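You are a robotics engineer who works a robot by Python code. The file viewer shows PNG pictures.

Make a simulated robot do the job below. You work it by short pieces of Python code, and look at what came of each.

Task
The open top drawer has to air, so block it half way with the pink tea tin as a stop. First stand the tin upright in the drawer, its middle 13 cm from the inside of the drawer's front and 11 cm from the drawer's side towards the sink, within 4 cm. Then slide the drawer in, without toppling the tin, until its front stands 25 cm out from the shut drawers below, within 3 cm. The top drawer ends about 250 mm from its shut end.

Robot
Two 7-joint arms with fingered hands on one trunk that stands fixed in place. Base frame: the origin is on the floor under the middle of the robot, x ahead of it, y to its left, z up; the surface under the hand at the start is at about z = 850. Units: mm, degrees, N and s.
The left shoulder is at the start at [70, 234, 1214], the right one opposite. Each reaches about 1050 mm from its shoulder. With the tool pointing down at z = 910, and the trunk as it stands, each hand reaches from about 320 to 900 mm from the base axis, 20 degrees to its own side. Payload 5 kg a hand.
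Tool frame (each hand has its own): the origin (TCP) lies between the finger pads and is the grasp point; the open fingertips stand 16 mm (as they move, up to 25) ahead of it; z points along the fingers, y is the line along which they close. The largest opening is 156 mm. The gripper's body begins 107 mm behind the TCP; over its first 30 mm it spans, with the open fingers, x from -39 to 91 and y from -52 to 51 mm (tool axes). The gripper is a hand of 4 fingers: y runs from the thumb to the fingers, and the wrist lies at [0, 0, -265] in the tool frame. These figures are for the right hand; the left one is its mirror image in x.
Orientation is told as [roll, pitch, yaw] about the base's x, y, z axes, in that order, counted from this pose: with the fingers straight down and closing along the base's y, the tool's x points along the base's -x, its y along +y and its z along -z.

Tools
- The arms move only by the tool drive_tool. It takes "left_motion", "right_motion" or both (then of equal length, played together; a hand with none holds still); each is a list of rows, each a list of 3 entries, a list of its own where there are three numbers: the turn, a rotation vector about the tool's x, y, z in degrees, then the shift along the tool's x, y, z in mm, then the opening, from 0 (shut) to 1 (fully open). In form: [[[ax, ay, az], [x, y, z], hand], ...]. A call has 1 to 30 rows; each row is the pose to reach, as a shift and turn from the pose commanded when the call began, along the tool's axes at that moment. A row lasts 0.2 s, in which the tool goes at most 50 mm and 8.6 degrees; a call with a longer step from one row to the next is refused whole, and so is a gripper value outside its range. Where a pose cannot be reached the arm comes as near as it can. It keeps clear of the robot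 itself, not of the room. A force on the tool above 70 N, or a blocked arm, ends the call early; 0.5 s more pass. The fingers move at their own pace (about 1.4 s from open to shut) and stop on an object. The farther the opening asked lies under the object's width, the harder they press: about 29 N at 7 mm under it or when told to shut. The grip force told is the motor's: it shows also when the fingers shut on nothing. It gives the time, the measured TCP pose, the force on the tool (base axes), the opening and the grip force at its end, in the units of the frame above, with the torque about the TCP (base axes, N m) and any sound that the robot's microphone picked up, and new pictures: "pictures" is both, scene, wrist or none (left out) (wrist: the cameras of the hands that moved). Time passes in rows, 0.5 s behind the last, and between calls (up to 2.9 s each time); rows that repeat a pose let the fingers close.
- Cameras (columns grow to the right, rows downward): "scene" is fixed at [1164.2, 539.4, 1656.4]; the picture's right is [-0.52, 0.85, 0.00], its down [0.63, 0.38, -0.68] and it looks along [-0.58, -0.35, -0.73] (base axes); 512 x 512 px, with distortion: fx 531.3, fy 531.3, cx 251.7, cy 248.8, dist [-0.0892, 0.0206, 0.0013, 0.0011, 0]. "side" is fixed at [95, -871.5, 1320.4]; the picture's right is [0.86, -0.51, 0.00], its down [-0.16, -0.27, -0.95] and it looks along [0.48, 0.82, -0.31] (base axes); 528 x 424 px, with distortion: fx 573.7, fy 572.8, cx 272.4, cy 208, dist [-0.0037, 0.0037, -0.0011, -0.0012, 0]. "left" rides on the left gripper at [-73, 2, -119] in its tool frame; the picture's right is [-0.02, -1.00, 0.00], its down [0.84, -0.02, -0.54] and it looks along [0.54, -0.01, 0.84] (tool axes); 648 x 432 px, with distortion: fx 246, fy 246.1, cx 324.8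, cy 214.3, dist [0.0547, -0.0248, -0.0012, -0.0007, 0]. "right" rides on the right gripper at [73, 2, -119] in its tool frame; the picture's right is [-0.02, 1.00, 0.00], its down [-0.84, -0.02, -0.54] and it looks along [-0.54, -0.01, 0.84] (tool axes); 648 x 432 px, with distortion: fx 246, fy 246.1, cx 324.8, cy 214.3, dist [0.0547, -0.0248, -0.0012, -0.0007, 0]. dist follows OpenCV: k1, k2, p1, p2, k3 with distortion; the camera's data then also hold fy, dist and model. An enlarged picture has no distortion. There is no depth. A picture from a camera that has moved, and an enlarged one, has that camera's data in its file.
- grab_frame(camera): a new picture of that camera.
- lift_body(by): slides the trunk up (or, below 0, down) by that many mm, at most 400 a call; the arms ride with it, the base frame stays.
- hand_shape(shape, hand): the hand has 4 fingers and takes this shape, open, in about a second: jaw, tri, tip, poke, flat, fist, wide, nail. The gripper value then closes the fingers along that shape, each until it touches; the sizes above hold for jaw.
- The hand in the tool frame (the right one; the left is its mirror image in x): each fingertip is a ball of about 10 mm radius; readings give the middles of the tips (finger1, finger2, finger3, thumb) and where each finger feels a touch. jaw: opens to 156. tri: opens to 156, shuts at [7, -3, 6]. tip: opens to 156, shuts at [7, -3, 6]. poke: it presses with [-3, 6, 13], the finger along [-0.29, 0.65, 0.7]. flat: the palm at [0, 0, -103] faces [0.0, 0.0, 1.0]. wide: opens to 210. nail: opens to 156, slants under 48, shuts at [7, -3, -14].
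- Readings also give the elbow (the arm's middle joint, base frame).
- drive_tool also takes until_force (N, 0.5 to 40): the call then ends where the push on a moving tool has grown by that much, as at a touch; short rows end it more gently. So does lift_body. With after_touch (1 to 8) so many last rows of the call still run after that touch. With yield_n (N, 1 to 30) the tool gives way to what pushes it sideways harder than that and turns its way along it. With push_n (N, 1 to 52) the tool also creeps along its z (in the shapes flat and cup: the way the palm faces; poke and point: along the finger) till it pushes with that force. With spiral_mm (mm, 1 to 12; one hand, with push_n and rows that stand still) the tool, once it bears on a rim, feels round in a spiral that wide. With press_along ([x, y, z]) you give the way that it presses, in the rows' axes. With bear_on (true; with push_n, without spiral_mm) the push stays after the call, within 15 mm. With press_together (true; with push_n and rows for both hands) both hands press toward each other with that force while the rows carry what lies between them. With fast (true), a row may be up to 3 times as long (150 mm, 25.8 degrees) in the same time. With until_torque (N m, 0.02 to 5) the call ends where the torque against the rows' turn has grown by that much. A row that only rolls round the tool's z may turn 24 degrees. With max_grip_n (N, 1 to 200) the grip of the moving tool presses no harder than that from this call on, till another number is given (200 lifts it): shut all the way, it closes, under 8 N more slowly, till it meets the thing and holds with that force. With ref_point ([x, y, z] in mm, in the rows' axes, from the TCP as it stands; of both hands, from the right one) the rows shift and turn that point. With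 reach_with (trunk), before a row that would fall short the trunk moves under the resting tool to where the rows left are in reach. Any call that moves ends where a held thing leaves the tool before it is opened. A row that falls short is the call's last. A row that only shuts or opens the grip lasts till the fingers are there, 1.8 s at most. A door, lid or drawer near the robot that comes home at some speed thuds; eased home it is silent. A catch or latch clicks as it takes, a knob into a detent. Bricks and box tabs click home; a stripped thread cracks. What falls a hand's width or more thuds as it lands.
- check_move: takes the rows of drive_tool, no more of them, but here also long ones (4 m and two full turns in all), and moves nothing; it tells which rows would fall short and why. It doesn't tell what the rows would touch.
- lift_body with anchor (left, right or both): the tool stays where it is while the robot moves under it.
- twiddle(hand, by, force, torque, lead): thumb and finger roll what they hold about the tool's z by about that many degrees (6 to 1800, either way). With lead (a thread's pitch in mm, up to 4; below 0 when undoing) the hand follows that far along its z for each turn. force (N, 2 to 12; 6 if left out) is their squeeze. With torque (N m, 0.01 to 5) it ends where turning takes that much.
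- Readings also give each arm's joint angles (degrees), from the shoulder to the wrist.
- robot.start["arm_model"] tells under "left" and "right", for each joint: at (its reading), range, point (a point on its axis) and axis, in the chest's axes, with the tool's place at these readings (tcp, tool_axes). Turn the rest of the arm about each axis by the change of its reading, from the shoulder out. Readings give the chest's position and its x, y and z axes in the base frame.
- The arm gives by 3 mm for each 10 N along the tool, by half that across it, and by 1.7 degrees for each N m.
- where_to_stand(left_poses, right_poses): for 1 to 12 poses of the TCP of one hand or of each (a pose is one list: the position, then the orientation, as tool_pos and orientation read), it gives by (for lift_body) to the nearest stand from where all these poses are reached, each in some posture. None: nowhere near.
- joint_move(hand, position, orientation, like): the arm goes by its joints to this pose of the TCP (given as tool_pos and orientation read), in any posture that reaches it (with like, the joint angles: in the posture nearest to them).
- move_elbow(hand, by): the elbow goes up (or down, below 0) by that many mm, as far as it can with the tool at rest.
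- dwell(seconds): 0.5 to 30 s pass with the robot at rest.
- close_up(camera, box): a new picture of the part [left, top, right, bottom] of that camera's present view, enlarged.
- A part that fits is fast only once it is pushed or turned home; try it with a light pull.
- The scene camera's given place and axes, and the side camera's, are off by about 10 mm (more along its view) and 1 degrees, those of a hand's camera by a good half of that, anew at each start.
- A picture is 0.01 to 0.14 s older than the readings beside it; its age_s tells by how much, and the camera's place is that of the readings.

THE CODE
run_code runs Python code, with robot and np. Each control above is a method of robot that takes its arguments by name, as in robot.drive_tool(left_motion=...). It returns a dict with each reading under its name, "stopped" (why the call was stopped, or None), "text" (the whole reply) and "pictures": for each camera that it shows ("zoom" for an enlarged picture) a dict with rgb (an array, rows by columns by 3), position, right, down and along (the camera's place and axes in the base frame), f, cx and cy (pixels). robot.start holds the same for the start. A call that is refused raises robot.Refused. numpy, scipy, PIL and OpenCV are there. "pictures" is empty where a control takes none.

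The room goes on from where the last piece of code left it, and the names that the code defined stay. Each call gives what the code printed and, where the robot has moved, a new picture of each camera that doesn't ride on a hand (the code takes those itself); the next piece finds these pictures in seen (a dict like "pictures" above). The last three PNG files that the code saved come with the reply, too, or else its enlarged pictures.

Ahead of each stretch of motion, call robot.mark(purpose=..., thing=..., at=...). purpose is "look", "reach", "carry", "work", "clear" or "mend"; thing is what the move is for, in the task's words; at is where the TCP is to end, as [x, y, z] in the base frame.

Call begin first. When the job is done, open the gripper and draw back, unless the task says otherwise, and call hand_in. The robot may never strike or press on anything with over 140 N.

Request:
begin()

```text
The code runs in /workdir/runs/start0.
t: 0.0
left_tool_pos: [565.7, 477.8, 1163.6]
left_orientation: [0.1, -0.1, 0.1]
left_force: [0.1, -0.5, -0.1]
left_ft_torque: [-0.02, -0.01, 0.03]
left_finger_gap: 155.8
left_gripper_force: 0.1
left_shape: jaw
left_fingertips: [[-23.0, 88.3, 5.7], [21.5, 87.6, 5.8], [22.2, -88.1, 6.4], [-22.4, -87.7, 6.1]]
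left_joint angles: [100.5, 75.9, -73.8, 101.6, 98.4, -115.2, 118.0]
left_elbow: [182.1, 567.3, 1242.2]
right_tool_pos: [705.6, -49.0, 1060.9]
right_orientation: [-0.1, 0.0, -0.1]
right_force: [0.1, -0.3, -0.4]
right_ft_torque: [-0.02, 0.0, 0.02]
right_finger_gap: 155.7
right_gripper_force: 0.1
right_shape: jaw
right_fingertips: [[22.6, 86.6, 5.7], [-22.2, 87.3, 6.1], [-22.1, -86.8, 5.7], [22.5, -87.9, 6.7]]
right_joint angles: [77.2, 18.1, -57.9, 81.9, 72.4, -115.2, -33.6]
right_elbow: [407.7, -316.8, 1153.5]
trunk travel left (down, up): [-600.0, 340.0]
chest position: [0.9, 0.7, 1213.8]
chest axes: [[1.0, 0.0002, -0.0002], [-0.0002, 1.0, -0.0002], [0.0002, 0.0002, 1.0]]
at 0 s; pictures: scene, side
```

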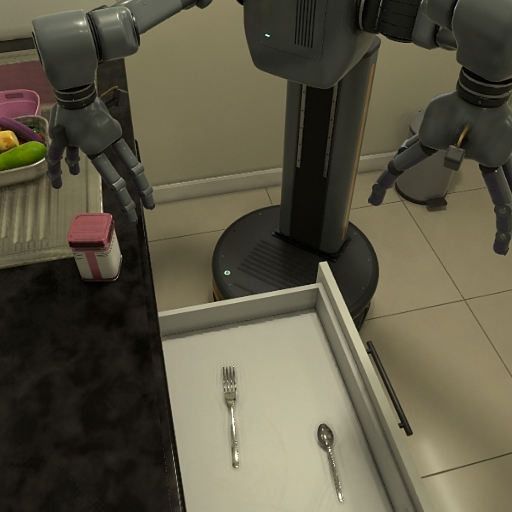

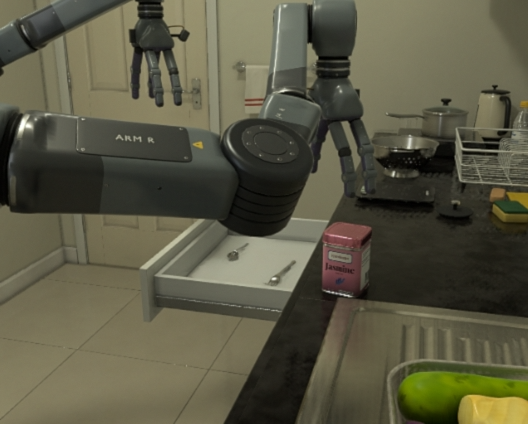

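```python
import numpy as np, cv2
from PIL import Image
print(robot.start.keys())
P={}
for c in ['scene','side','left','right']:
    r=robot.grab_frame(camera=c)
    p=r['pictures'][c]; P[c]=p
    print(c,{k:(v if k!='rgb' else v.shape) for k,v in p.items()})
Image.fromarray(P['left']['rgb']).resize((1296,864),Image.LANCZOS).save('left0.png')
Image.fromarray(P['right']['rgb']).resize((1296,864),Image.LANCZOS).save('right0.png')
Image.fromarray(P['scene']['rgb']).resize((1280,1280),Image.LANCZOS).save('scene0.png')
print(robot.start['arm_model'])
```

```text
dict_keys(['stopped', 'text', 't', 'left_tool_pos', 'left_orientation', 'left_force', 'left_ft_torque', 'left_finger_gap', 'left_gripper_force', 'left_shape', 'left_fingertips', 'left_joint angles', 'left_elbow', 'right_tool_pos', 'right_orientation', 'right_force', 'right_ft_torque', 'right_finger_gap', 'right_gripper_force', 'right_shape', 'right_fingertips', 'right_joint angles', 'right_elbow', 'trunk travel left (down, up)', 'chest position', 'chest axes', 'pictures', 'arm_model'])
scene {'position': array([1164.2,  539.4, 1656.4]), 'right': array([-0.5187,  0.8549,  0.    ]), 'down': array([ 0.6259,  0.3798, -0.6812]), 'along': array([-0.5823, -0.3534, -0.7321]), 'f': 531.3, 'cx': 251.7, 'cy': 248.8, 'fy': 531.3, 'dist': array([-0.0892,  0.0206,  0.0013,  0.0011,  0.    ]), 'model': 'radial', 'age_s': 0.049, 'rgb': (512, 512, 3)}
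side {'position': array([  95. , -871.5, 1320.4]), 'right': array([ 0.8611, -0.5085,  0.    ]), 'down': array([-0.1576, -0.267 , -0.9507]), 'along': array([ 0.4834,  0.8187, -0.31  ]), 'f': 573.7, 'cx': 272.4, 'cy': 208.0, 'fy': 572.8, 'dist': array([-0.0037,  0.0037, -0.0011, -0.0012,  0.    ]), 'model': 'radial', 'age_s': 0.044, 'rgb': (424, 528, 3)}
left {'position': array([ 639.4,  479.5, 1283. ]), 'right': array([ 2.520e-02, -9.997e-01,  2.000e-04]), 'down': array([-0.8384, -0.021 ,  0.5446]), 'along': array([-0.5443, -0.0139, -0.8387]), 'f': 246.0, 'cx': 324.8, 'cy': 214.3, 'fy': 246.1, 'dist': array([ 0.0547, -0.0248, -0.0012, -0.0007,  0.    ]), 'model': 'radial', 'age_s': 0.039, 'rgb': (432, 648, 3)}
right {'position': array([ 632.7,  -47.3, 1179.5]), 'right': array([ 2.450e-02,  9.997e-01, -6.000e-04]), 'down': array([ 0.8388, -0.0203,  0.544 ]), 'along': array([ 0.5439, -0.0138, -0.839 ]), 'f': 246.0, 'cx': 324.8, 'cy': 214.3, 'fy': 246.1, 'dist': array([ 0.0547, -0.0248, -0.0012, -0.0007,  0.    ]), 'model': 'radial', 'age_s': 0.047, 'rgb': (432, 648, 3)}
{'left': {'at': [100.46, 75.88, -73.81, 101.58, 98.38, -115.17, 118.01], 'range': [[-66.0, 170.0], [-23.0, 147.0], [-147.0, 147.0], [2.0, 144.0], [-164.0, 164.0], [-115.0, 115.0], [-172.0, 172.0]], 'point': [[69.8, 156.8, 0.1], [69.8, 233.4, 0.1], [95.1, 335.6, 4.8], [182.5, 566.5, 30.3], [304.0, 538.7, 92.2], [565.5, 476.7, 214.5], [565.6, 476.8, 159.5]], 'axis': [[0.0, -1.0, -0.0002], [-0.1817, -0.0002, 0.9834], [-0.24, -0.9698, -0.0445], [0.4403, -0.0679, -0.8953], [-0.7994, 0.4243, -0.4254], [-0.4686, -0.8834, -0.0006], [-0.0004, -0.0005, 1.0]], 'slides': [False, False, False, False, False, False, False], 'tcp': [565.6, 476.9, -50.1], 'tool_axes': [[-1.0, -0.0011, -0.0004], [-0.0011, 1.0, 0.0005], [0.0004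, 0.0005, -1.0]]}, 'right': {'at': [77.17, 18.08, -57.93, 81.89, 72.39, -115.17, -33.64], 'range': [[-66.0, 170.0], [-23.0, 147.0], [-147.0, 147.0], [2.0, 144.0], [-164.0, 164.0], [-115.0, 115.0], [-172.0, 172.0]], 'point': [[69.8, -157.2, 0.1], [69.8, -233.8, 0.1], [167.5, -266.5, -22.2], [407.8, -316.4, -59.0], [504.0, -228.3, -10.5], [704.5, -49.3, 111.7], [704.5, -49.3, 56.7]], 'axis': [[0.0, -1.0, -0.0002], [-0.2219, 0.0002, -0.9751], [0.9269, -0.3103, -0.211], [0.0274, -0.5049, 0.8627], [0.5012, 0.7537, 0.4252], [0.8326, -0.5538, 0.0001], [0.0001, -0.0001, -1.0]], 'slides': [False, False, False, False, False, False, False], 'tcp': [704.5, -49.3, -152.9], 'tool_axes': [[-1.0, -0.0002, -0.0001], [-0.0002, 1.0, -0.0001], [0.0001, -0.0001, -1.0]]}}
at 0 s; pictures: left0.png, right0.png, scene0.png
```

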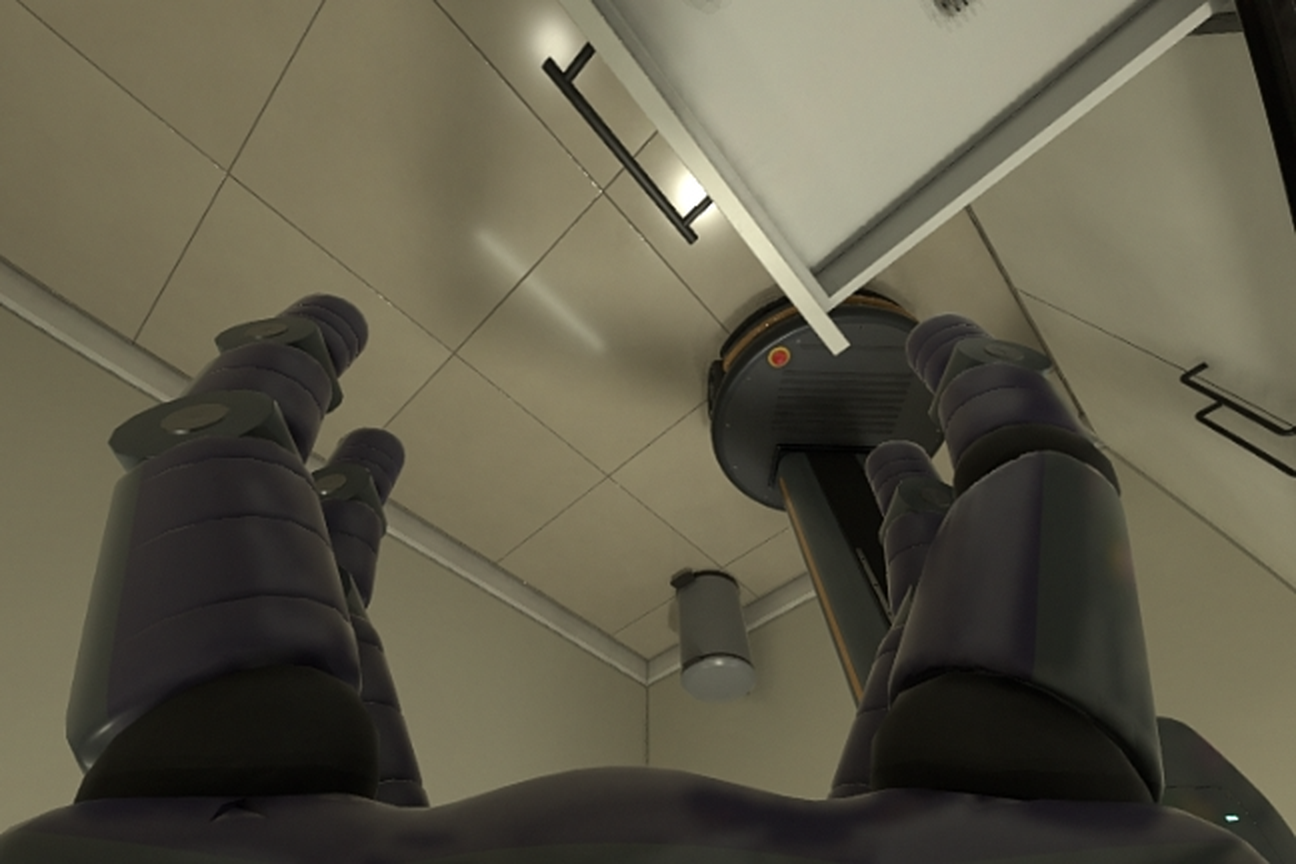

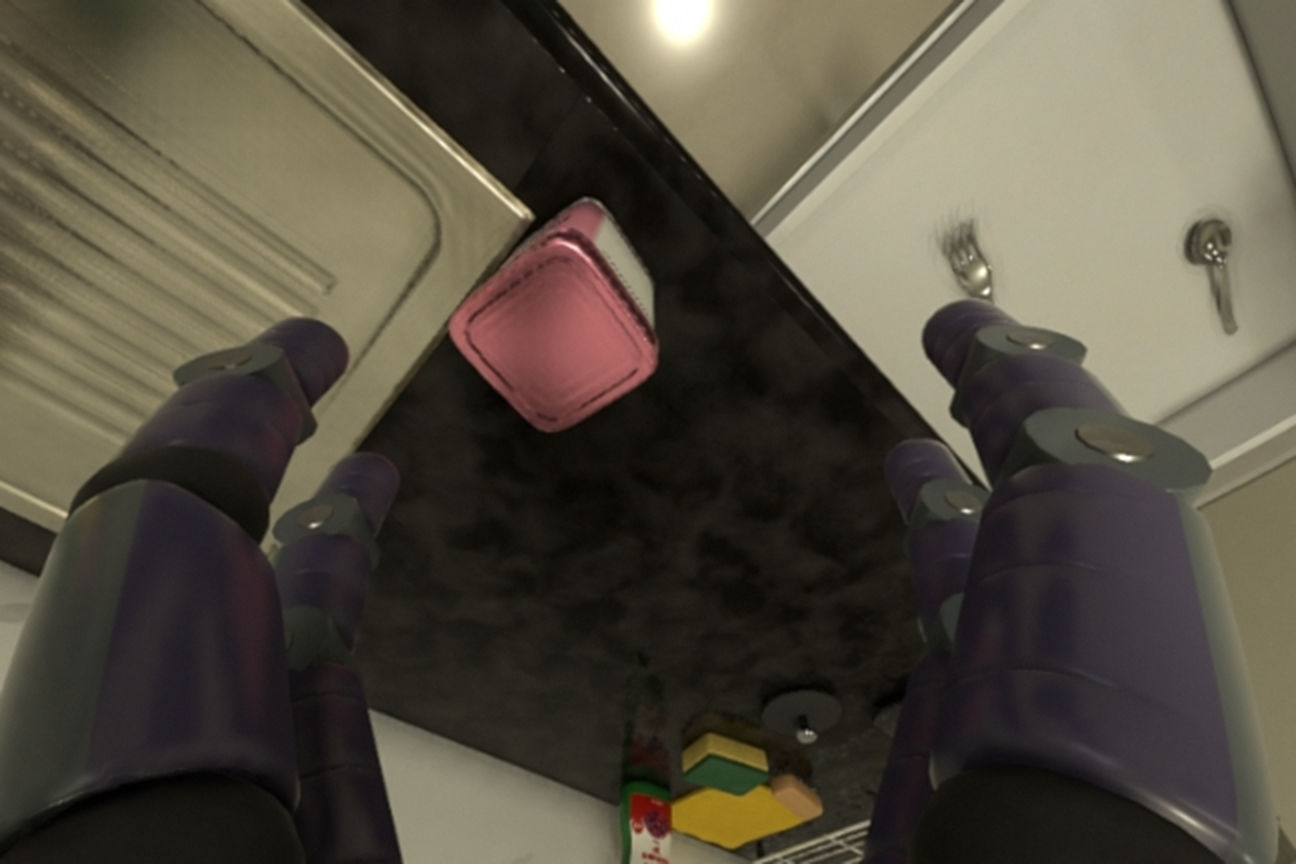

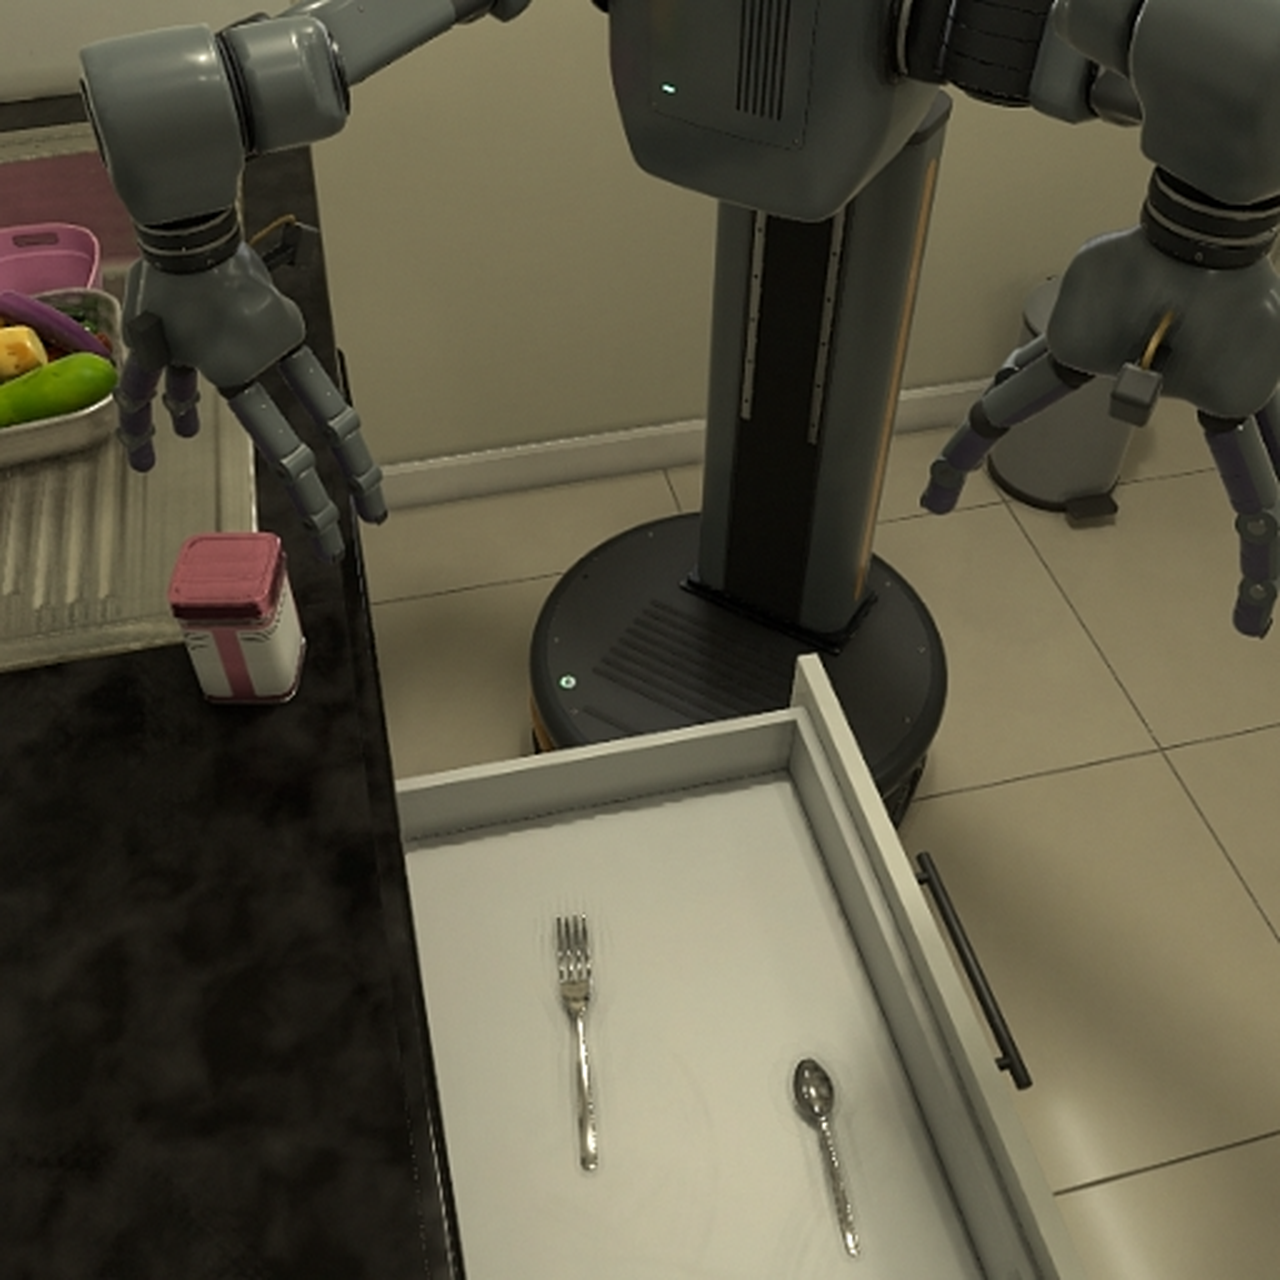

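```python
def ray(p,u,v):
    K=np.array([[p['f'],0,p['cx']],[0,p.get('fy',p['f']),p['cy']],[0,0,1.]])
    d=p.get('dist',None)
    if d is None: d=np.zeros(5)
    xy=cv2.undistortPointsIter(np.array([[[u,v]]],float),K,np.array(d,float),None,None,(3,100,1e-9))[0,0]
    r=p['right']*xy[0]+p['down']*xy[1]+p['along']
    return np.array(p['position'],float), r/np.linalg.norm(r)
def onz(p,u,v,z):
    o,r=ray(p,u,v); return o+r*(z-o[2])/r[2]
def proj(p,X):
    X=np.atleast_2d(np.array(X,float))-p['position']
    c=np.stack([X@p['right'],X@p['down'],X@p['along']],1)
    K=np.array([[p['f'],0,p['cx']],[0,p.get('fy',p['f']),p['cy']],[0,0,1.]])
    d=p.get('dist',None)
    if d is None: d=np.zeros(5)
    return cv2.projectPoints(c,np.zeros(3),np.zeros(3),K,np.array(d,float))[0][:,0]
def tri(*obs):
    A=np.zeros((3,3));b=np.zeros(3);R=[]
    for p,u,v in obs:
        o,r=ray(p,u,v);M=np.eye(3)-np.outer(r,r);A+=M;b+=M@o;R.append((o,M))
    X=np.linalg.solve(A,b)
    return X.round(1),[round(float(np.linalg.norm(M@(X-o))),1) for o,M in R]
Z={}
for n,c,b in [('s_tin','scene',[50,195,150,295]),('d_tin','side',[300,205,400,305]),('d_dr','side',[125,190,345,350])]:
    r=robot.close_up(camera=c,box=b); Z[n]=r['pictures']['zoom']; print(n,{k:(v if k!='rgb' else v.shape) for k,v in Z[n].items()})
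```

```text
s_tin {'position': array([1164.2,  539.4, 1656.4]), 'right': array([-0.5187,  0.8549,  0.    ]), 'down': array([ 0.6259,  0.3798, -0.6812]), 'along': array([-0.5823, -0.3534, -0.7321]), 'f': 2649.9, 'cx': 1021.3, 'cy': 275.8, 'age_s': 0.049, 'rgb': (512, 512, 3)}
d_tin {'position': array([  95. , -871.5, 1320.4]), 'right': array([ 0.8611, -0.5085,  0.    ]), 'down': array([-0.1576, -0.267 , -0.9507]), 'along': array([ 0.4834,  0.8187, -0.31  ]), 'f': 2430.2, 'cx': -65.2, 'cy': 12.5, 'age_s': 0.044, 'rgb': (425, 528, 3)}
d_dr {'position': array([  95. , -871.5, 1320.4]), 'right': array([ 0.8611, -0.5085,  0.    ]), 'down': array([-0.1576, -0.267 , -0.9507]), 'along': array([ 0.4834,  0.8187, -0.31  ]), 'f': 1376.3, 'cx': 353.3, 'cy': 63.2, 'age_s': 0.044, 'rgb': (425, 528, 3)}
at 0 s; pictures: 006_zoom.png, 007_zoom.png, 008_zoom.png
```

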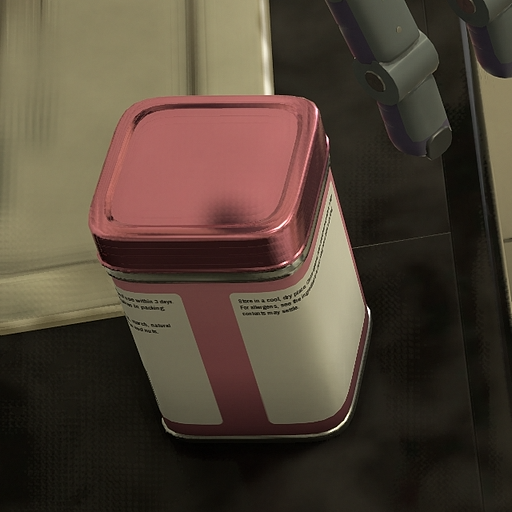

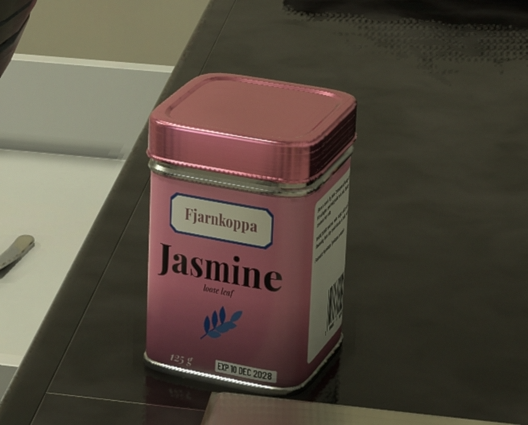

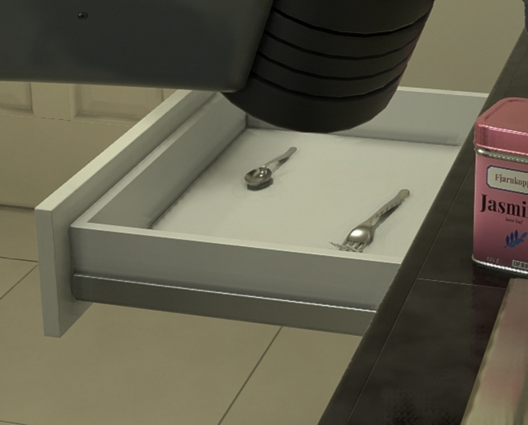

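```python
for n,c,b in [('s_c','scene',[270,240,390,360]),('l_c','left',[350,90,470,190]),('r_tin','right',[200,80,400,230])]:
    r=robot.close_up(camera=c,box=b); Z[n]=r['pictures']['zoom']; print(n,{k:(v if k!='rgb' else v.shape) for k,v in Z[n].items()})
```

```text
s_c {'position': array([1164.2,  539.4, 1656.4]), 'right': array([-0.5187,  0.8549,  0.    ]), 'down': array([ 0.6259,  0.3798, -0.6812]), 'along': array([-0.5823, -0.3534, -0.7321]), 'f': 2245.8, 'cx': -77.5, 'cy': 37.8, 'age_s': 0.049, 'rgb': (512, 512, 3)}
l_c {'position': array([ 639.4,  479.5, 1283. ]), 'right': array([ 2.520e-02, -9.997e-01,  2.000e-04]), 'down': array([-0.8384, -0.021 ,  0.5446]), 'along': array([-0.5443, -0.0139, -0.8387]), 'f': 1086.9, 'cx': -47.2, 'cy': 541.3, 'age_s': 0.039, 'rgb': (436, 648, 3)}
r_tin {'position': array([ 632.7,  -47.3, 1179.5]), 'right': array([ 2.450e-02,  9.997e-01, -6.000e-04]), 'down': array([ 0.8388, -0.0203,  0.544 ]), 'along': array([ 0.5439, -0.0138, -0.839 ]), 'f': 726.3, 'cx': 395.3, 'cy': 389.8, 'age_s': 0.047, 'rgb': (436, 648, 3)}
at 0 s; pictures: 009_zoom.png, 010_zoom.png, 011_zoom.png
```

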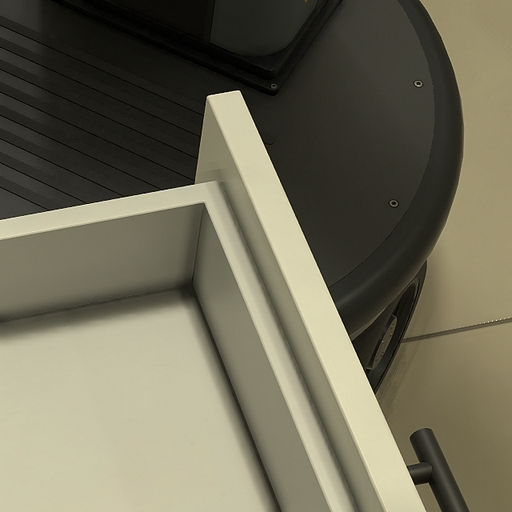

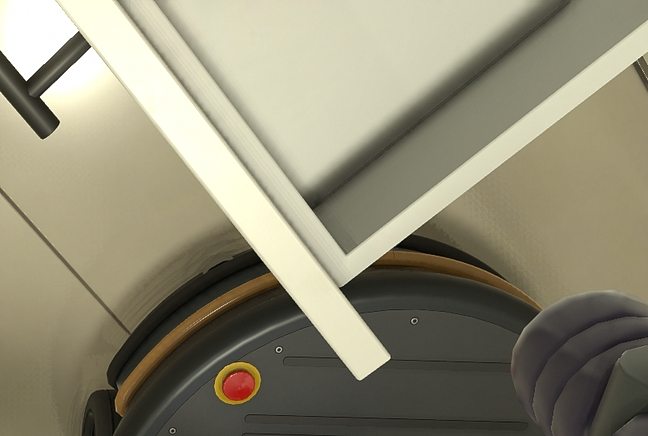

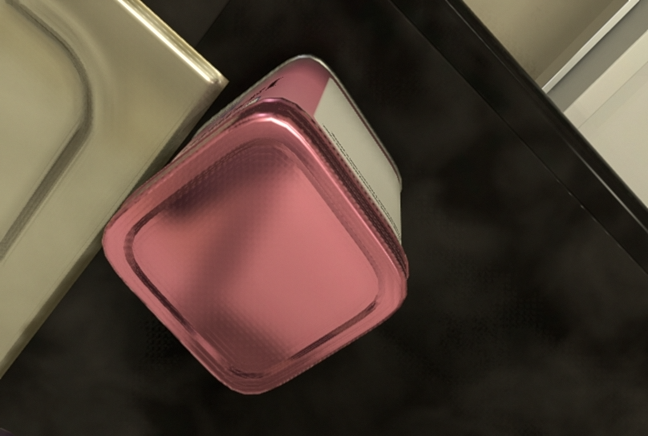

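```python
S,D,L,R=P['scene'],P['side'],P['left'],P['right']
print('tin top',tri((Z['s_tin'],208,165),(Z['d_tin'],254,106),(Z['r_tin'],253,257)))
print('tin top s,r',tri((Z['s_tin'],208,165),(Z['r_tin'],253,257)))
print('tin top d,r',tri((Z['d_tin'],254,106),(Z['r_tin'],253,257)))
print('front outer top',tri((Z['s_c'],240,91),(Z['l_c'],359,381),(Z['d_dr'],35,208)))
print('front inner top',tri((Z['s_c'],207,96),(Z['l_c'],391,358),(Z['d_dr'],52,211)))
print('box inner top corner',tri((Z['s_c'],204,203),(Z['l_c'],347,255),(Z['d_dr'],87,222)))
print('box floor corner',tri((Z['s_c'],192,285),(Z['l_c'],311,208)))
print('handle end sink',tri((Z['s_c'],421,433),(Z['l_c'],50,132)))
print('handle end far',tri((S,1024/2.5,1084/2.5),(L,548/2,63/2)))
print('fork tail',tri((S,590/2.5,1168/2.5),(Z['d_dr'],405,191)))
print('spoon tail',tri((S,853/2.5,1254/2.5),(Z['d_dr'],294,149),(R,1231/2,331/2)))
print('spoon bowl',tri((S,814/2.5,1090/2.5),(Z['d_dr'],258,180),(R,1208/2,242/2)))
print('sink corner', onz(Z['r_tin'],228,82,852))
```

```text
tin top (array([718.9, -91.9, 957. ]), [3.3, 3.0, 6.1])
tin top s,r (array([720.2, -91.7, 959.2]), [4.6, 4.6])
tin top d,r (array([719.5, -93.6, 957.8]), [4.5, 4.5])
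front outer top (array([430.2, 280.7, 802. ]), [3.5, 5.7, 4.4])
front inner top (array([441.8, 267.8, 801.3]), [3.3, 5.4, 4.5])
box inner top corner (array([481.7, 289. , 772. ]), [3.8, 5.8, 4.1])
box floor corner (array([477.6, 286.8, 696. ]), [3.8, 3.8])
handle end sink (array([516.6, 430.2, 717. ]), [2.4, 2.4])
handle end far (array([665.3, 574.7, 717.7]), [2.4, 2.4])
fork tail (array([875.3, 332.4, 701. ]), [1.4, 1.4])
spoon tail (array([835.1, 521.3, 701.9]), [2.1, 6.0, 6.8])
spoon bowl (array([746.5, 445.2, 707.3]), [3.1, 5.6, 6.5])
sink corner [ 688.6754819 -119.4126302  852.       ]
at 0 s; pictures: none, as the robot has not moved
```

```python
for n,c,b in [('l_cab','left',[520,0,648,90]),('l_cab2','left',[460,0,648,260]),('r_dr','right',[340,0,648,280])]:
    r=robot.close_up(camera=c,box=b); Z[n]=r['pictures']['zoom']; print(n,{k:(v if k!='rgb' else v.shape) for k,v in Z[n].items()})
```

```text
l_cab {'position': array([ 639.4,  479.5, 1283. ]), 'right': array([ 2.520e-02, -9.997e-01,  2.000e-04]), 'down': array([-0.8384, -0.021 ,  0.5446]), 'along': array([-0.5443, -0.0139, -0.8387]), 'f': 1085.1, 'cx': -827.7, 'cy': 967.2, 'age_s': 0.039, 'rgb': (436, 648, 3)}
l_cab2 {'position': array([ 639.4,  479.5, 1283. ]), 'right': array([ 2.520e-02, -9.997e-01,  2.000e-04]), 'down': array([-0.8384, -0.021 ,  0.5446]), 'along': array([-0.5443, -0.0139, -0.8387]), 'f': 405.6, 'cx': 79.9, 'cy': 361.5, 'age_s': 0.039, 'rgb': (436, 648, 3)}
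r_dr {'position': array([ 632.7,  -47.3, 1179.5]), 'right': array([ 2.450e-02,  9.997e-01, -6.000e-04]), 'down': array([ 0.8388, -0.0203,  0.544 ]), 'along': array([ 0.5439, -0.0138, -0.839 ]), 'f': 376.9, 'cx': 120.2, 'cy': 335.9, 'age_s': 0.047, 'rgb': (436, 648, 3)}
at 0 s; pictures: 012_zoom.png, 013_zoom.png, 014_zoom.png
```

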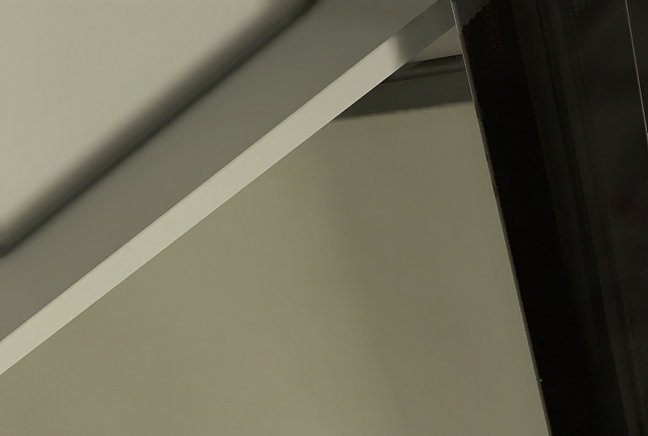

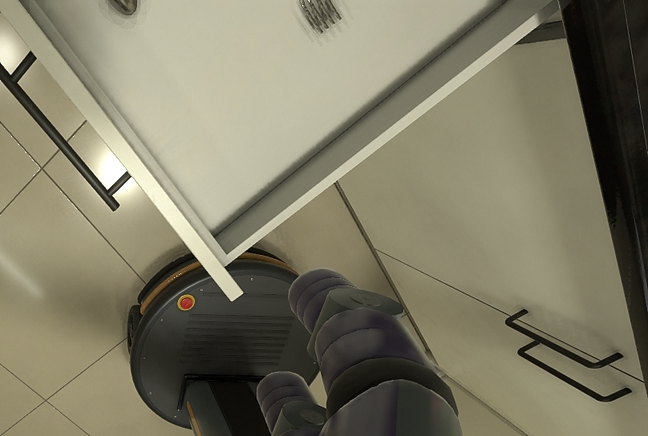

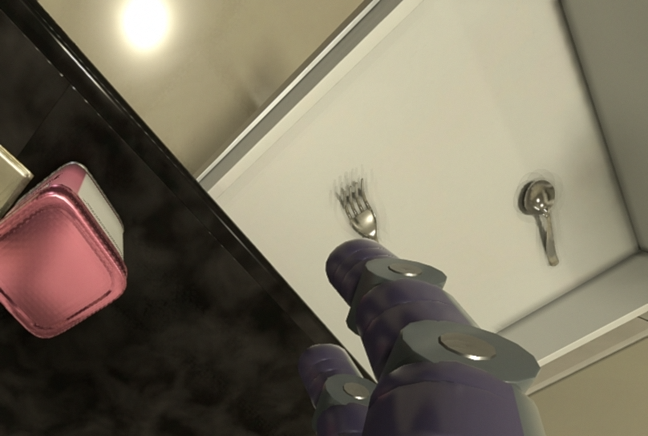

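```python
def S25(x,y): return (x+.5)/2.5-.5,(y+.5)/2.5-.5
def H2(x,y): return (x+.5)/2-.5,(y+.5)/2-.5
# front top outer edge
a=onz(Z['s_c'],240,91,802); b=onz(Z['s_c'],424,511,802); c=onz(S,*S25(1088,1279),802)
print(a,b,c,np.degrees(np.arctan2(*(c-a)[[1,0]])))
a=onz(Z['l_c'],359,381,802); b=onz(Z['l_c'],57,0,802); c=onz(L,*H2(560,0),802)
print(a,b,c,np.degrees(np.arctan2(*(c-a)[[1,0]])))
# side inner top edge
a=onz(Z['s_c'],204,203,772); c=onz(S,*S25(397,793),772)
print('side',a,c,np.degrees(np.arctan2(*(c-a)[[1,0]])))
a=onz(Z['l_c'],347,255,772); c=onz(Z['l_cab'],440,0,772)
print('side',a,c,np.degrees(np.arctan2(*(c-a)[[1,0]])))
# counter edge
a=onz(S,*S25(311,150),850); c=onz(S,*S25(466,1279),850); b=onz(S,*S25(395,780),850)
print('counter',a,b,c,np.degrees(np.arctan2(*(c-a)[[1,0]])))
a=onz(R,*H2(560,0),850); c=onz(R,*H2(940,435),850)
print('counter',a,c,np.degrees(np.arctan2(*(c-a)[[1,0]])))
a=onz(D,224,423,850); c=onz(D,334,216,850)
print('counter',a,c,np.degrees(np.arctan2(*(c-a)[[1,0]])))
for z in (810,820,850):
  a=onz(Z['l_cab'],452,0,z); c=onz(Z['l_cab'],551,435,z)
  print('counter L',z,a,c,np.degrees(np.arctan2(*(c-a)[[1,0]])))
```

```text
[432.47521516 284.14134357 802.        ] [611.68131899 458.92930457 802.        ] [809.18065572 652.64763034 802.        ] 44.36963156164738
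[424.1503876  278.28748065 802.        ] [585.51354913 436.47416344 802.        ] [698.84535821 546.57685038 802.        ] 44.32411150075674
side [484.37108598 292.57514241 772.        ] [721.46808149  48.3127185  772.        ] -45.852831520347166
side [475.85295426 286.48973787 772.        ] [729.11992895  30.55943055 772.        ] -45.29968016812162
counter [  29.90605486 -624.85463717  850.        ] [751.83956243  82.96414127 850.        ] [1013.65788037  337.10302904  850.        ] 44.35824894125238
counter [589.54360446 -91.42481511 850.        ] [857.60459852 176.92122412 850.        ] 45.030446812287984
counter [ 342.80750507 -334.99059897  850.        ] [929.74178455 234.81212435 850.        ] 44.15149761342691
counter L 810 [722.54770384  59.99381422 810.        ] [596.15451834 -65.48077171 810.        ] -135.2089653821651
counter L 820 [720.78982426  68.86286677 820.        ] [597.06879914 -53.95897949 820.        ] -135.20896538216508
counter L 850 [715.51618554  95.47002443 850.        ] [599.81164153 -19.39360285 850.        ] -135.2089653821651
at 0 s; pictures: none, as the robot has not moved
```

```python
th=np.radians(44.4); U=np.array([np.cos(th),np.sin(th),0]); N=np.array([-np.sin(th),np.cos(th),0]); EZ=np.array([0,0,1.])
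def un(X): X=np.array(X,float); return np.array([X@U,X@N,X[2]]).round(1)
def W(u,n,z): return u*U+n*N+z*EZ
for k,X in dict(tin=[719,-92,957],fo=[430.2,280.7,802],fi=[441.8,267.8,801],bi=[481.7,289,772],bf=[477.6,286.8,696],h0=[516.6,430.2,717],h1=[665.3,574.7,717.7],fork=[875.3,332.4,701],spoon=[746.5,445.2,707],
   cS=[751.8,83,850],cR=[589.5,-91.4,850],cR2=[857.6,176.9,850],cD=[342.8,-335,850],cD2=[929.7,234.8,850],cL810=[722.5,60,810],cL820=[720.8,68.9,820]).items(): print(k,un(X))
print('fork tines',un(onz(S,*S25(572,915),703)),un(onz(Z['r_dr'],352,182,703)))
print('far inner top corner',un(onz(Z['r_dr'],640,250,697)))
# tin lid edges in right zoom
zr=Z['r_tin']
for pts in [[(115,213),(240,120)],[(308,130),(402,268)],[(390,314),(275,388)],[(222,383),(112,270)]]:
    a,b=[onz(zr,*p,955) for p in pts]; print(un(a),un(b),np.degrees(np.arctan2(*(b-a)[[1,0]])))
zs=Z['s_tin']
for pts in [[(160,97),(290,96)],[(317,115),(299,220)],[(270,243),(110,238)],[(90,215),(122,118)]]:
    a,b=[onz(zs,*p,955) for p in pts]; print(un(a),un(b),np.degrees(np.arctan2(*(b-a)[[1,0]])))
zd=Z['d_tin']
for pts in [[(160,366),(275,394)],[(308,385),(340,340)]]:
    a,b=[onz(zd,*p,850) for p in pts]; print(un(a),un(b),np.degrees(np.arctan2(*(b-a)[[1,0]])))
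for pts in [[(180,437),(315,438)],[(352,410),(370,320)]]:
    a,b=[onz(zs,*p,850) for p in pts]; print(un(a),un(b),np.degrees(np.arctan2(*(b-a)[[1,0]])))
```

```text
tin [ 449.3 -568.8  957. ]
fo [ 503.8 -100.4  802. ]
fi [ 503.  -117.8  801. ]
bi [ 546.4 -130.5  772. ]
bf [ 541.9 -129.2  696. ]
h0 [670.1 -54.1 717. ]
h1 [877.4 -54.9 717.7]
fork [ 857.9 -374.9  701. ]
spoon [ 844.8 -204.2  707. ]
cS [ 595.2 -466.7  850. ]
cR [ 357.2 -477.8  850. ]
cR2 [ 736.5 -473.6  850. ]
cD [  10.5 -479.2  850. ]
cD2 [ 828.5 -482.7  850. ]
cL810 [ 558.2 -462.6  810. ]
cL820 [ 563.2 -455.1  820. ]
fork tines [ 651.9 -347.7  703. ] [ 679.7 -349.   703. ]
far inner top corner [1036.9 -122.   697. ]
[ 409.7 -595.1  955. ] [ 420.7 -544.6  955. ] 122.01244449953057
[ 437.1 -532.7  955. ] [ 488.3 -544.8  955. ] 31.164732425950174
[ 497.3 -559.9  955. ] [ 488.1 -611.2  955. ] -55.78072811397031
[ 472.8 -623.1  955. ] [ 419.6 -612.6  955. ] -146.71345506972082
[ 406.4 -582.8  955. ] [ 417.2 -534.   955. ] 121.89070232796905
[ 430.3 -524.4  955. ] [ 485.7 -533.7  955. ] 34.835444793278704
[ 495.2 -544.6  955. ] [ 479.3 -601.6  955. ] -61.2055331144799
[ 465.5 -608.8  955. ] [ 415.  -597.1  955. ] -148.57404027037796
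[ 401.1 -536.4  850. ] [ 387.7 -587.8  850. ] -60.26243426872434
[ 399.6 -600.3  850. ] [ 447.1 -608.8  850. ] 34.26305723866909
[ 487.6 -600.5  850. ] [ 500.2 -548.8  850. ] 120.69923367915806
[ 489.  -533.8  850. ] [ 442.  -523.7  850. ] -147.67520607384472
at 0 s; pictures: none, as the robot has not moved
```

```python
def onplane(p,u,v,ax,val):
    o,r=ray(p,u,v); return o+r*(val-o@ax)/(r@ax)
print('L cam',un(L['position']))
print('front corner by L',un(onz(Z['l_c'],359,381,802)))
for px in [(340,119),(472,101)]:
    print('door edge',[un(onplane(Z['l_cab'],*px,U,uu)) for uu in (493,497,501)])
for px in [(376,250),(612,378),(338,184),(431,352)]:
    print(px,[un(onplane(Z['l_cab2'],*px,N,nn)) for nn in (-490,-500,-510)])
from scipy.spatial.transform import Rotation as Rot
R0=np.diag([-1.,1,-1])
def Rof(o): return Rot.from_euler('xyz',o,degrees=True).as_matrix()@R0
def Oof(Rm): return Rot.from_matrix(Rm@R0.T).as_euler('xyz',degrees=True)
for tilt in (0,10,15,20):
    g=[721,-93,915,0,-tilt,32.5]; pl=list(W(654,-257,763))+[0,-tilt,44.4]; pl2=list(W(654,-257,900))+[0,-tilt,44.4]
    print(tilt,Rof(g[3:])[:,2].round(2),robot.where_to_stand(right_poses=[g,pl,pl2])['text'])
```

```text
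L cam [ 792.3 -104.8 1283. ]
front corner by L [497.8 -97.9 802. ]
door edge [array([ 493. , -501.1,  702.8]), array([ 497. , -495.8,  710.6]), array([ 501. , -490.5,  718.3])]
door edge [array([ 493. , -502. ,  757.3]), array([ 497. , -496.7,  764.3]), array([ 501. , -491.4,  771.3])]
(376, 250) [array([ -81.9, -490. ,   95.3]), array([-104.5, -500. ,   64.5]), array([-127.2, -510. ,   33.6])]
(612, 378) [array([-104.4, -490. ,  727.4]), array([-127.7, -500. ,  713. ]), array([-151. , -510. ,  698.6])]
(338, 184) [array([ 162.9, -490. ,   80.5]), array([ 146.5, -500. ,   49.2]), array([ 130.2, -510. ,   18. ])]
(431, 352) [array([-567.1, -490. ,   95. ]), array([-602.4, -500. ,   64.2]), array([-637.7, -510. ,   33.3])]
0 [ 0.  0. -1.] by: None
10 [ 0.15  0.09 -0.98] by: -100.0
15 [ 0.22  0.14 -0.97] by: -100.0
20 [ 0.29  0.18 -0.94] by: -100.0
at 0 s; pictures: scene, side
```

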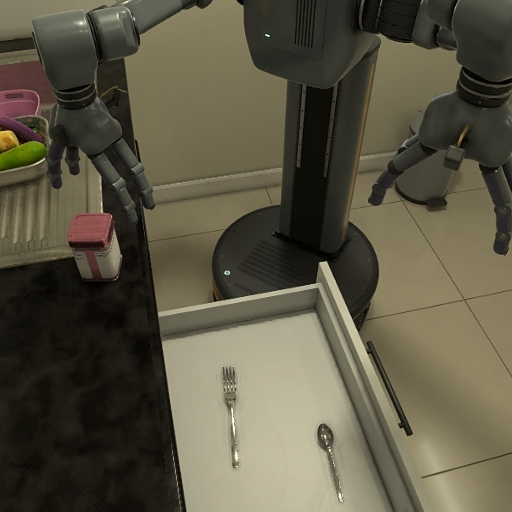

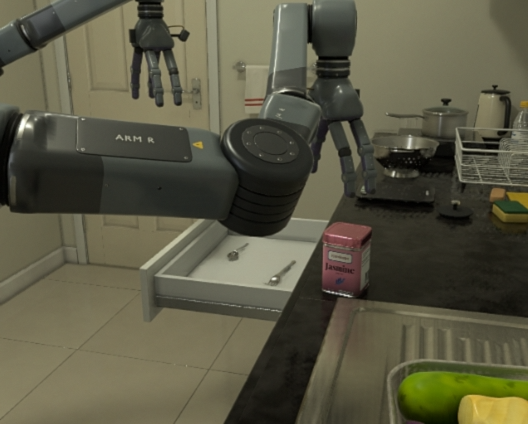

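```python
def rel(p0,R_0,p,Rm,g):
    return [list(map(float,Rot.from_matrix(R_0.T@Rm).as_rotvec(degrees=True))),list(map(float,R_0.T@(np.array(p,float)-p0))),float(g)]
st=robot.start
cmd={'right':(np.array(st['right_tool_pos']),Rof(st['right_orientation'])),'left':(np.array(st['left_tool_pos']),Rof(st['left_orientation']))}
for tilt in (0,10,15,20,25,30):
  for yaw2 in (44.4,32.5):
    ps=[([721,-93,915],[0,-tilt,32.5]),([721,-93,960],[0,-tilt,32.5]),(W(654,-257,900),[0,-tilt,yaw2]),(W(654,-257,763),[0,-tilt,yaw2])]
    rows=[rel(*cmd['right'],p,Rof(o),0.8) for p,o in ps]
    print(tilt,yaw2,robot.check_move(right_motion=rows)['text'])
```

```text
0 44.4 right hand would fall short: row 4 (row 4: the arm would meet the robot's body; short by 89.0 mm and 0.0 degrees; the last pose is in reach with the trunk moved by -100.0 mm; with reach_with the robot looks for a place from which the rows are in reach)
right fingertips at the last pose, as now bent (base frame): [[569.0, 321.0, 758.0], [600.0, 352.0, 758.0], [722.0, 228.0, 758.0], [691.0, 197.0, 758.0]]
0 32.5 right hand would fall short: row 4 (row 4: the arm would meet the robot's body; short by 90.0 mm and 0.0 degrees; the last pose is in reach with the trunk moved by -100.0 mm; with reach_with the robot looks for a place from which the rows are in reach)
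right fingertips at the last pose, as now bent (base frame): [[580.0, 336.0, 758.0], [617.0, 359.0, 758.0], [711.0, 213.0, 758.0], [674.0, 189.0, 758.0]]
10 44.4 every row is in reach
right fingertips at the last pose, as now bent (base frame): [[570.0, 322.0, 754.0], [601.0, 352.0, 762.0], [723.0, 228.0, 762.0], [692.0, 198.0, 754.0]]
10 32.5 every row is in reach
right fingertips at the last pose, as now bent (base frame): [[581.0, 336.0, 754.0], [618.0, 360.0, 762.0], [712.0, 213.0, 762.0], [675.0, 190.0, 754.0]]
15 44.4 every row is in reach
right fingertips at the last pose, as now bent (base frame): [[570.0, 322.0, 752.0], [601.0, 352.0, 764.0], [723.0, 228.0, 764.0], [692.0, 198.0, 752.0]]
15 32.5 every row is in reach
right fingertips at the last pose, as now bent (base frame): [[582.0, 337.0, 752.0], [618.0, 360.0, 764.0], [712.0, 213.0, 764.0], [676.0, 190.0, 752.0]]
20 44.4 every row is in reach
right fingertips at the last pose, as now bent (base frame): [[571.0, 323.0, 751.0], [601.0, 352.0, 766.0], [723.0, 228.0, 766.0], [693.0, 199.0, 750.0]]
20 32.5 every row is in reach
right fingertips at the last pose, as now bent (base frame): [[583.0, 337.0, 751.0], [618.0, 360.0, 766.0], [712.0, 213.0, 766.0], [677.0, 191.0, 750.0]]
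25 44.4 every row is in reach
right fingertips at the last pose, as now bent (base frame): [[572.0, 324.0, 749.0], [601.0, 352.0, 768.0], [723.0, 228.0, 768.0], [694.0, 200.0, 749.0]]
25 32.5 every row is in reach
right fingertips at the last pose, as now bent (base frame): [[584.0, 338.0, 749.0], [618.0, 360.0, 768.0], [711.0, 213.0, 768.0], [678.0, 192.0, 749.0]]
30 44.4 every row is in reach
right fingertips at the last pose, as now bent (base frame): [[573.0, 325.0, 748.0], [600.0, 352.0, 770.0], [722.0, 228.0, 769.0], [695.0, 201.0, 747.0]]
30 32.5 every row is in reach
right fingertips at the last pose, as now bent (base frame): [[585.0, 339.0, 748.0], [617.0, 359.0, 770.0], [711.0, 213.0, 769.0], [679.0, 192.0, 747.0]]
at 0 s; pictures: scene, side
```

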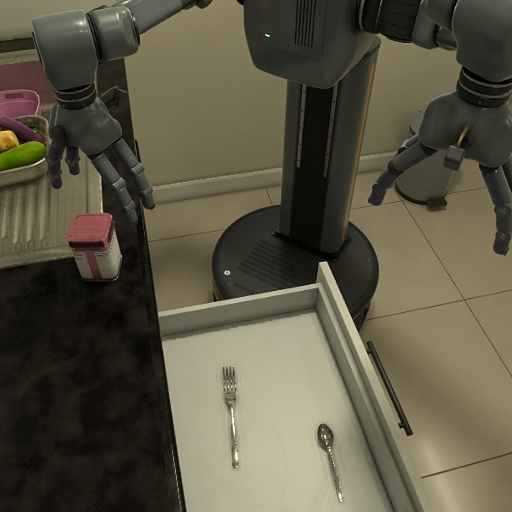

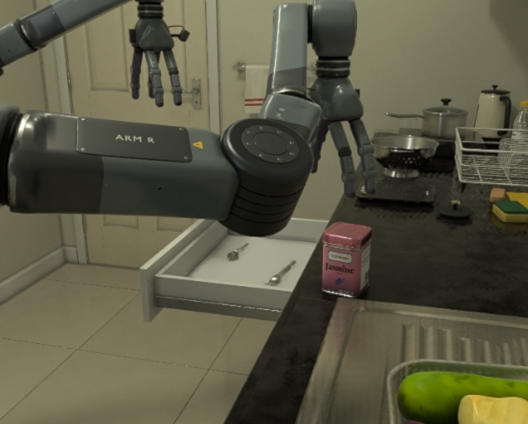

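```python
def tin_outline(c,head,w,z,rc=14):
    pts=[]
    for k in range(4):
        a0=np.radians(head+90*k); e1=np.array([np.cos(a0),np.sin(a0),0]); e2=np.array([-np.sin(a0),np.cos(a0),0])
        for t in np.linspace(0,np.pi/2,6):
            pts.append(np.array([c[0],c[1],z])+(w/2-rc)*(e1+e2)+rc*(np.cos(t)*e1+np.sin(t)*e2))
    return np.array(pts)
def overlay(p,polys=[],circs=[],name='o.png',s=2,crop=None):
    im=cv2.resize(p['rgb'],None,fx=s,fy=s,interpolation=cv2.INTER_CUBIC).copy()
    for pl in polys:
        q=(proj(p,pl)+.5)*s-.5
        cv2.polylines(im,[np.round(q*16).astype(np.int32)],True,(0,255,0),1,cv2.LINE_AA,4)
    for c,r in circs:
        d=c-p['position']; d/=np.linalg.norm(d); a=np.cross(d,[0.3,0.5,0.8]);a/=np.linalg.norm(a);b=np.cross(d,a)
        q=(proj(p,[c+r*(a*np.cos(t)+b*np.sin(t)) for t in np.linspace(0,6.28,30)])+.5)*s-.5
        cv2.polylines(im,[np.round(q*16).astype(np.int32)],True,(255,255,0),1,cv2.LINE_AA,4)
    if crop: im=im[crop[1]*s:crop[3]*s,crop[0]*s:crop[2]*s]
    Image.fromarray(im).save(name)
def tips(r,h): return [np.array(r[h+'_tool_pos'])+Rof(r[h+'_orientation'])@np.array(t) for t in r[h+'_fingertips']]
tc=[721,-93]
pol=[tin_outline(tc,32.5,78,z) for z in (850,956)]
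cc=[(t,10) for t in tips(st,'right')+tips(st,'left')]
overlay(R,pol,cc[:4],'oR.png',3,(100,60,560,300)); overlay(S,pol,cc,'oS.png',3,(0,120,512,330)); overlay(D,pol,cc,'oD.png',3,(110,60,420,330))
```

```text
at 0 s; pictures: oR.png, oS.png, oD.png
```

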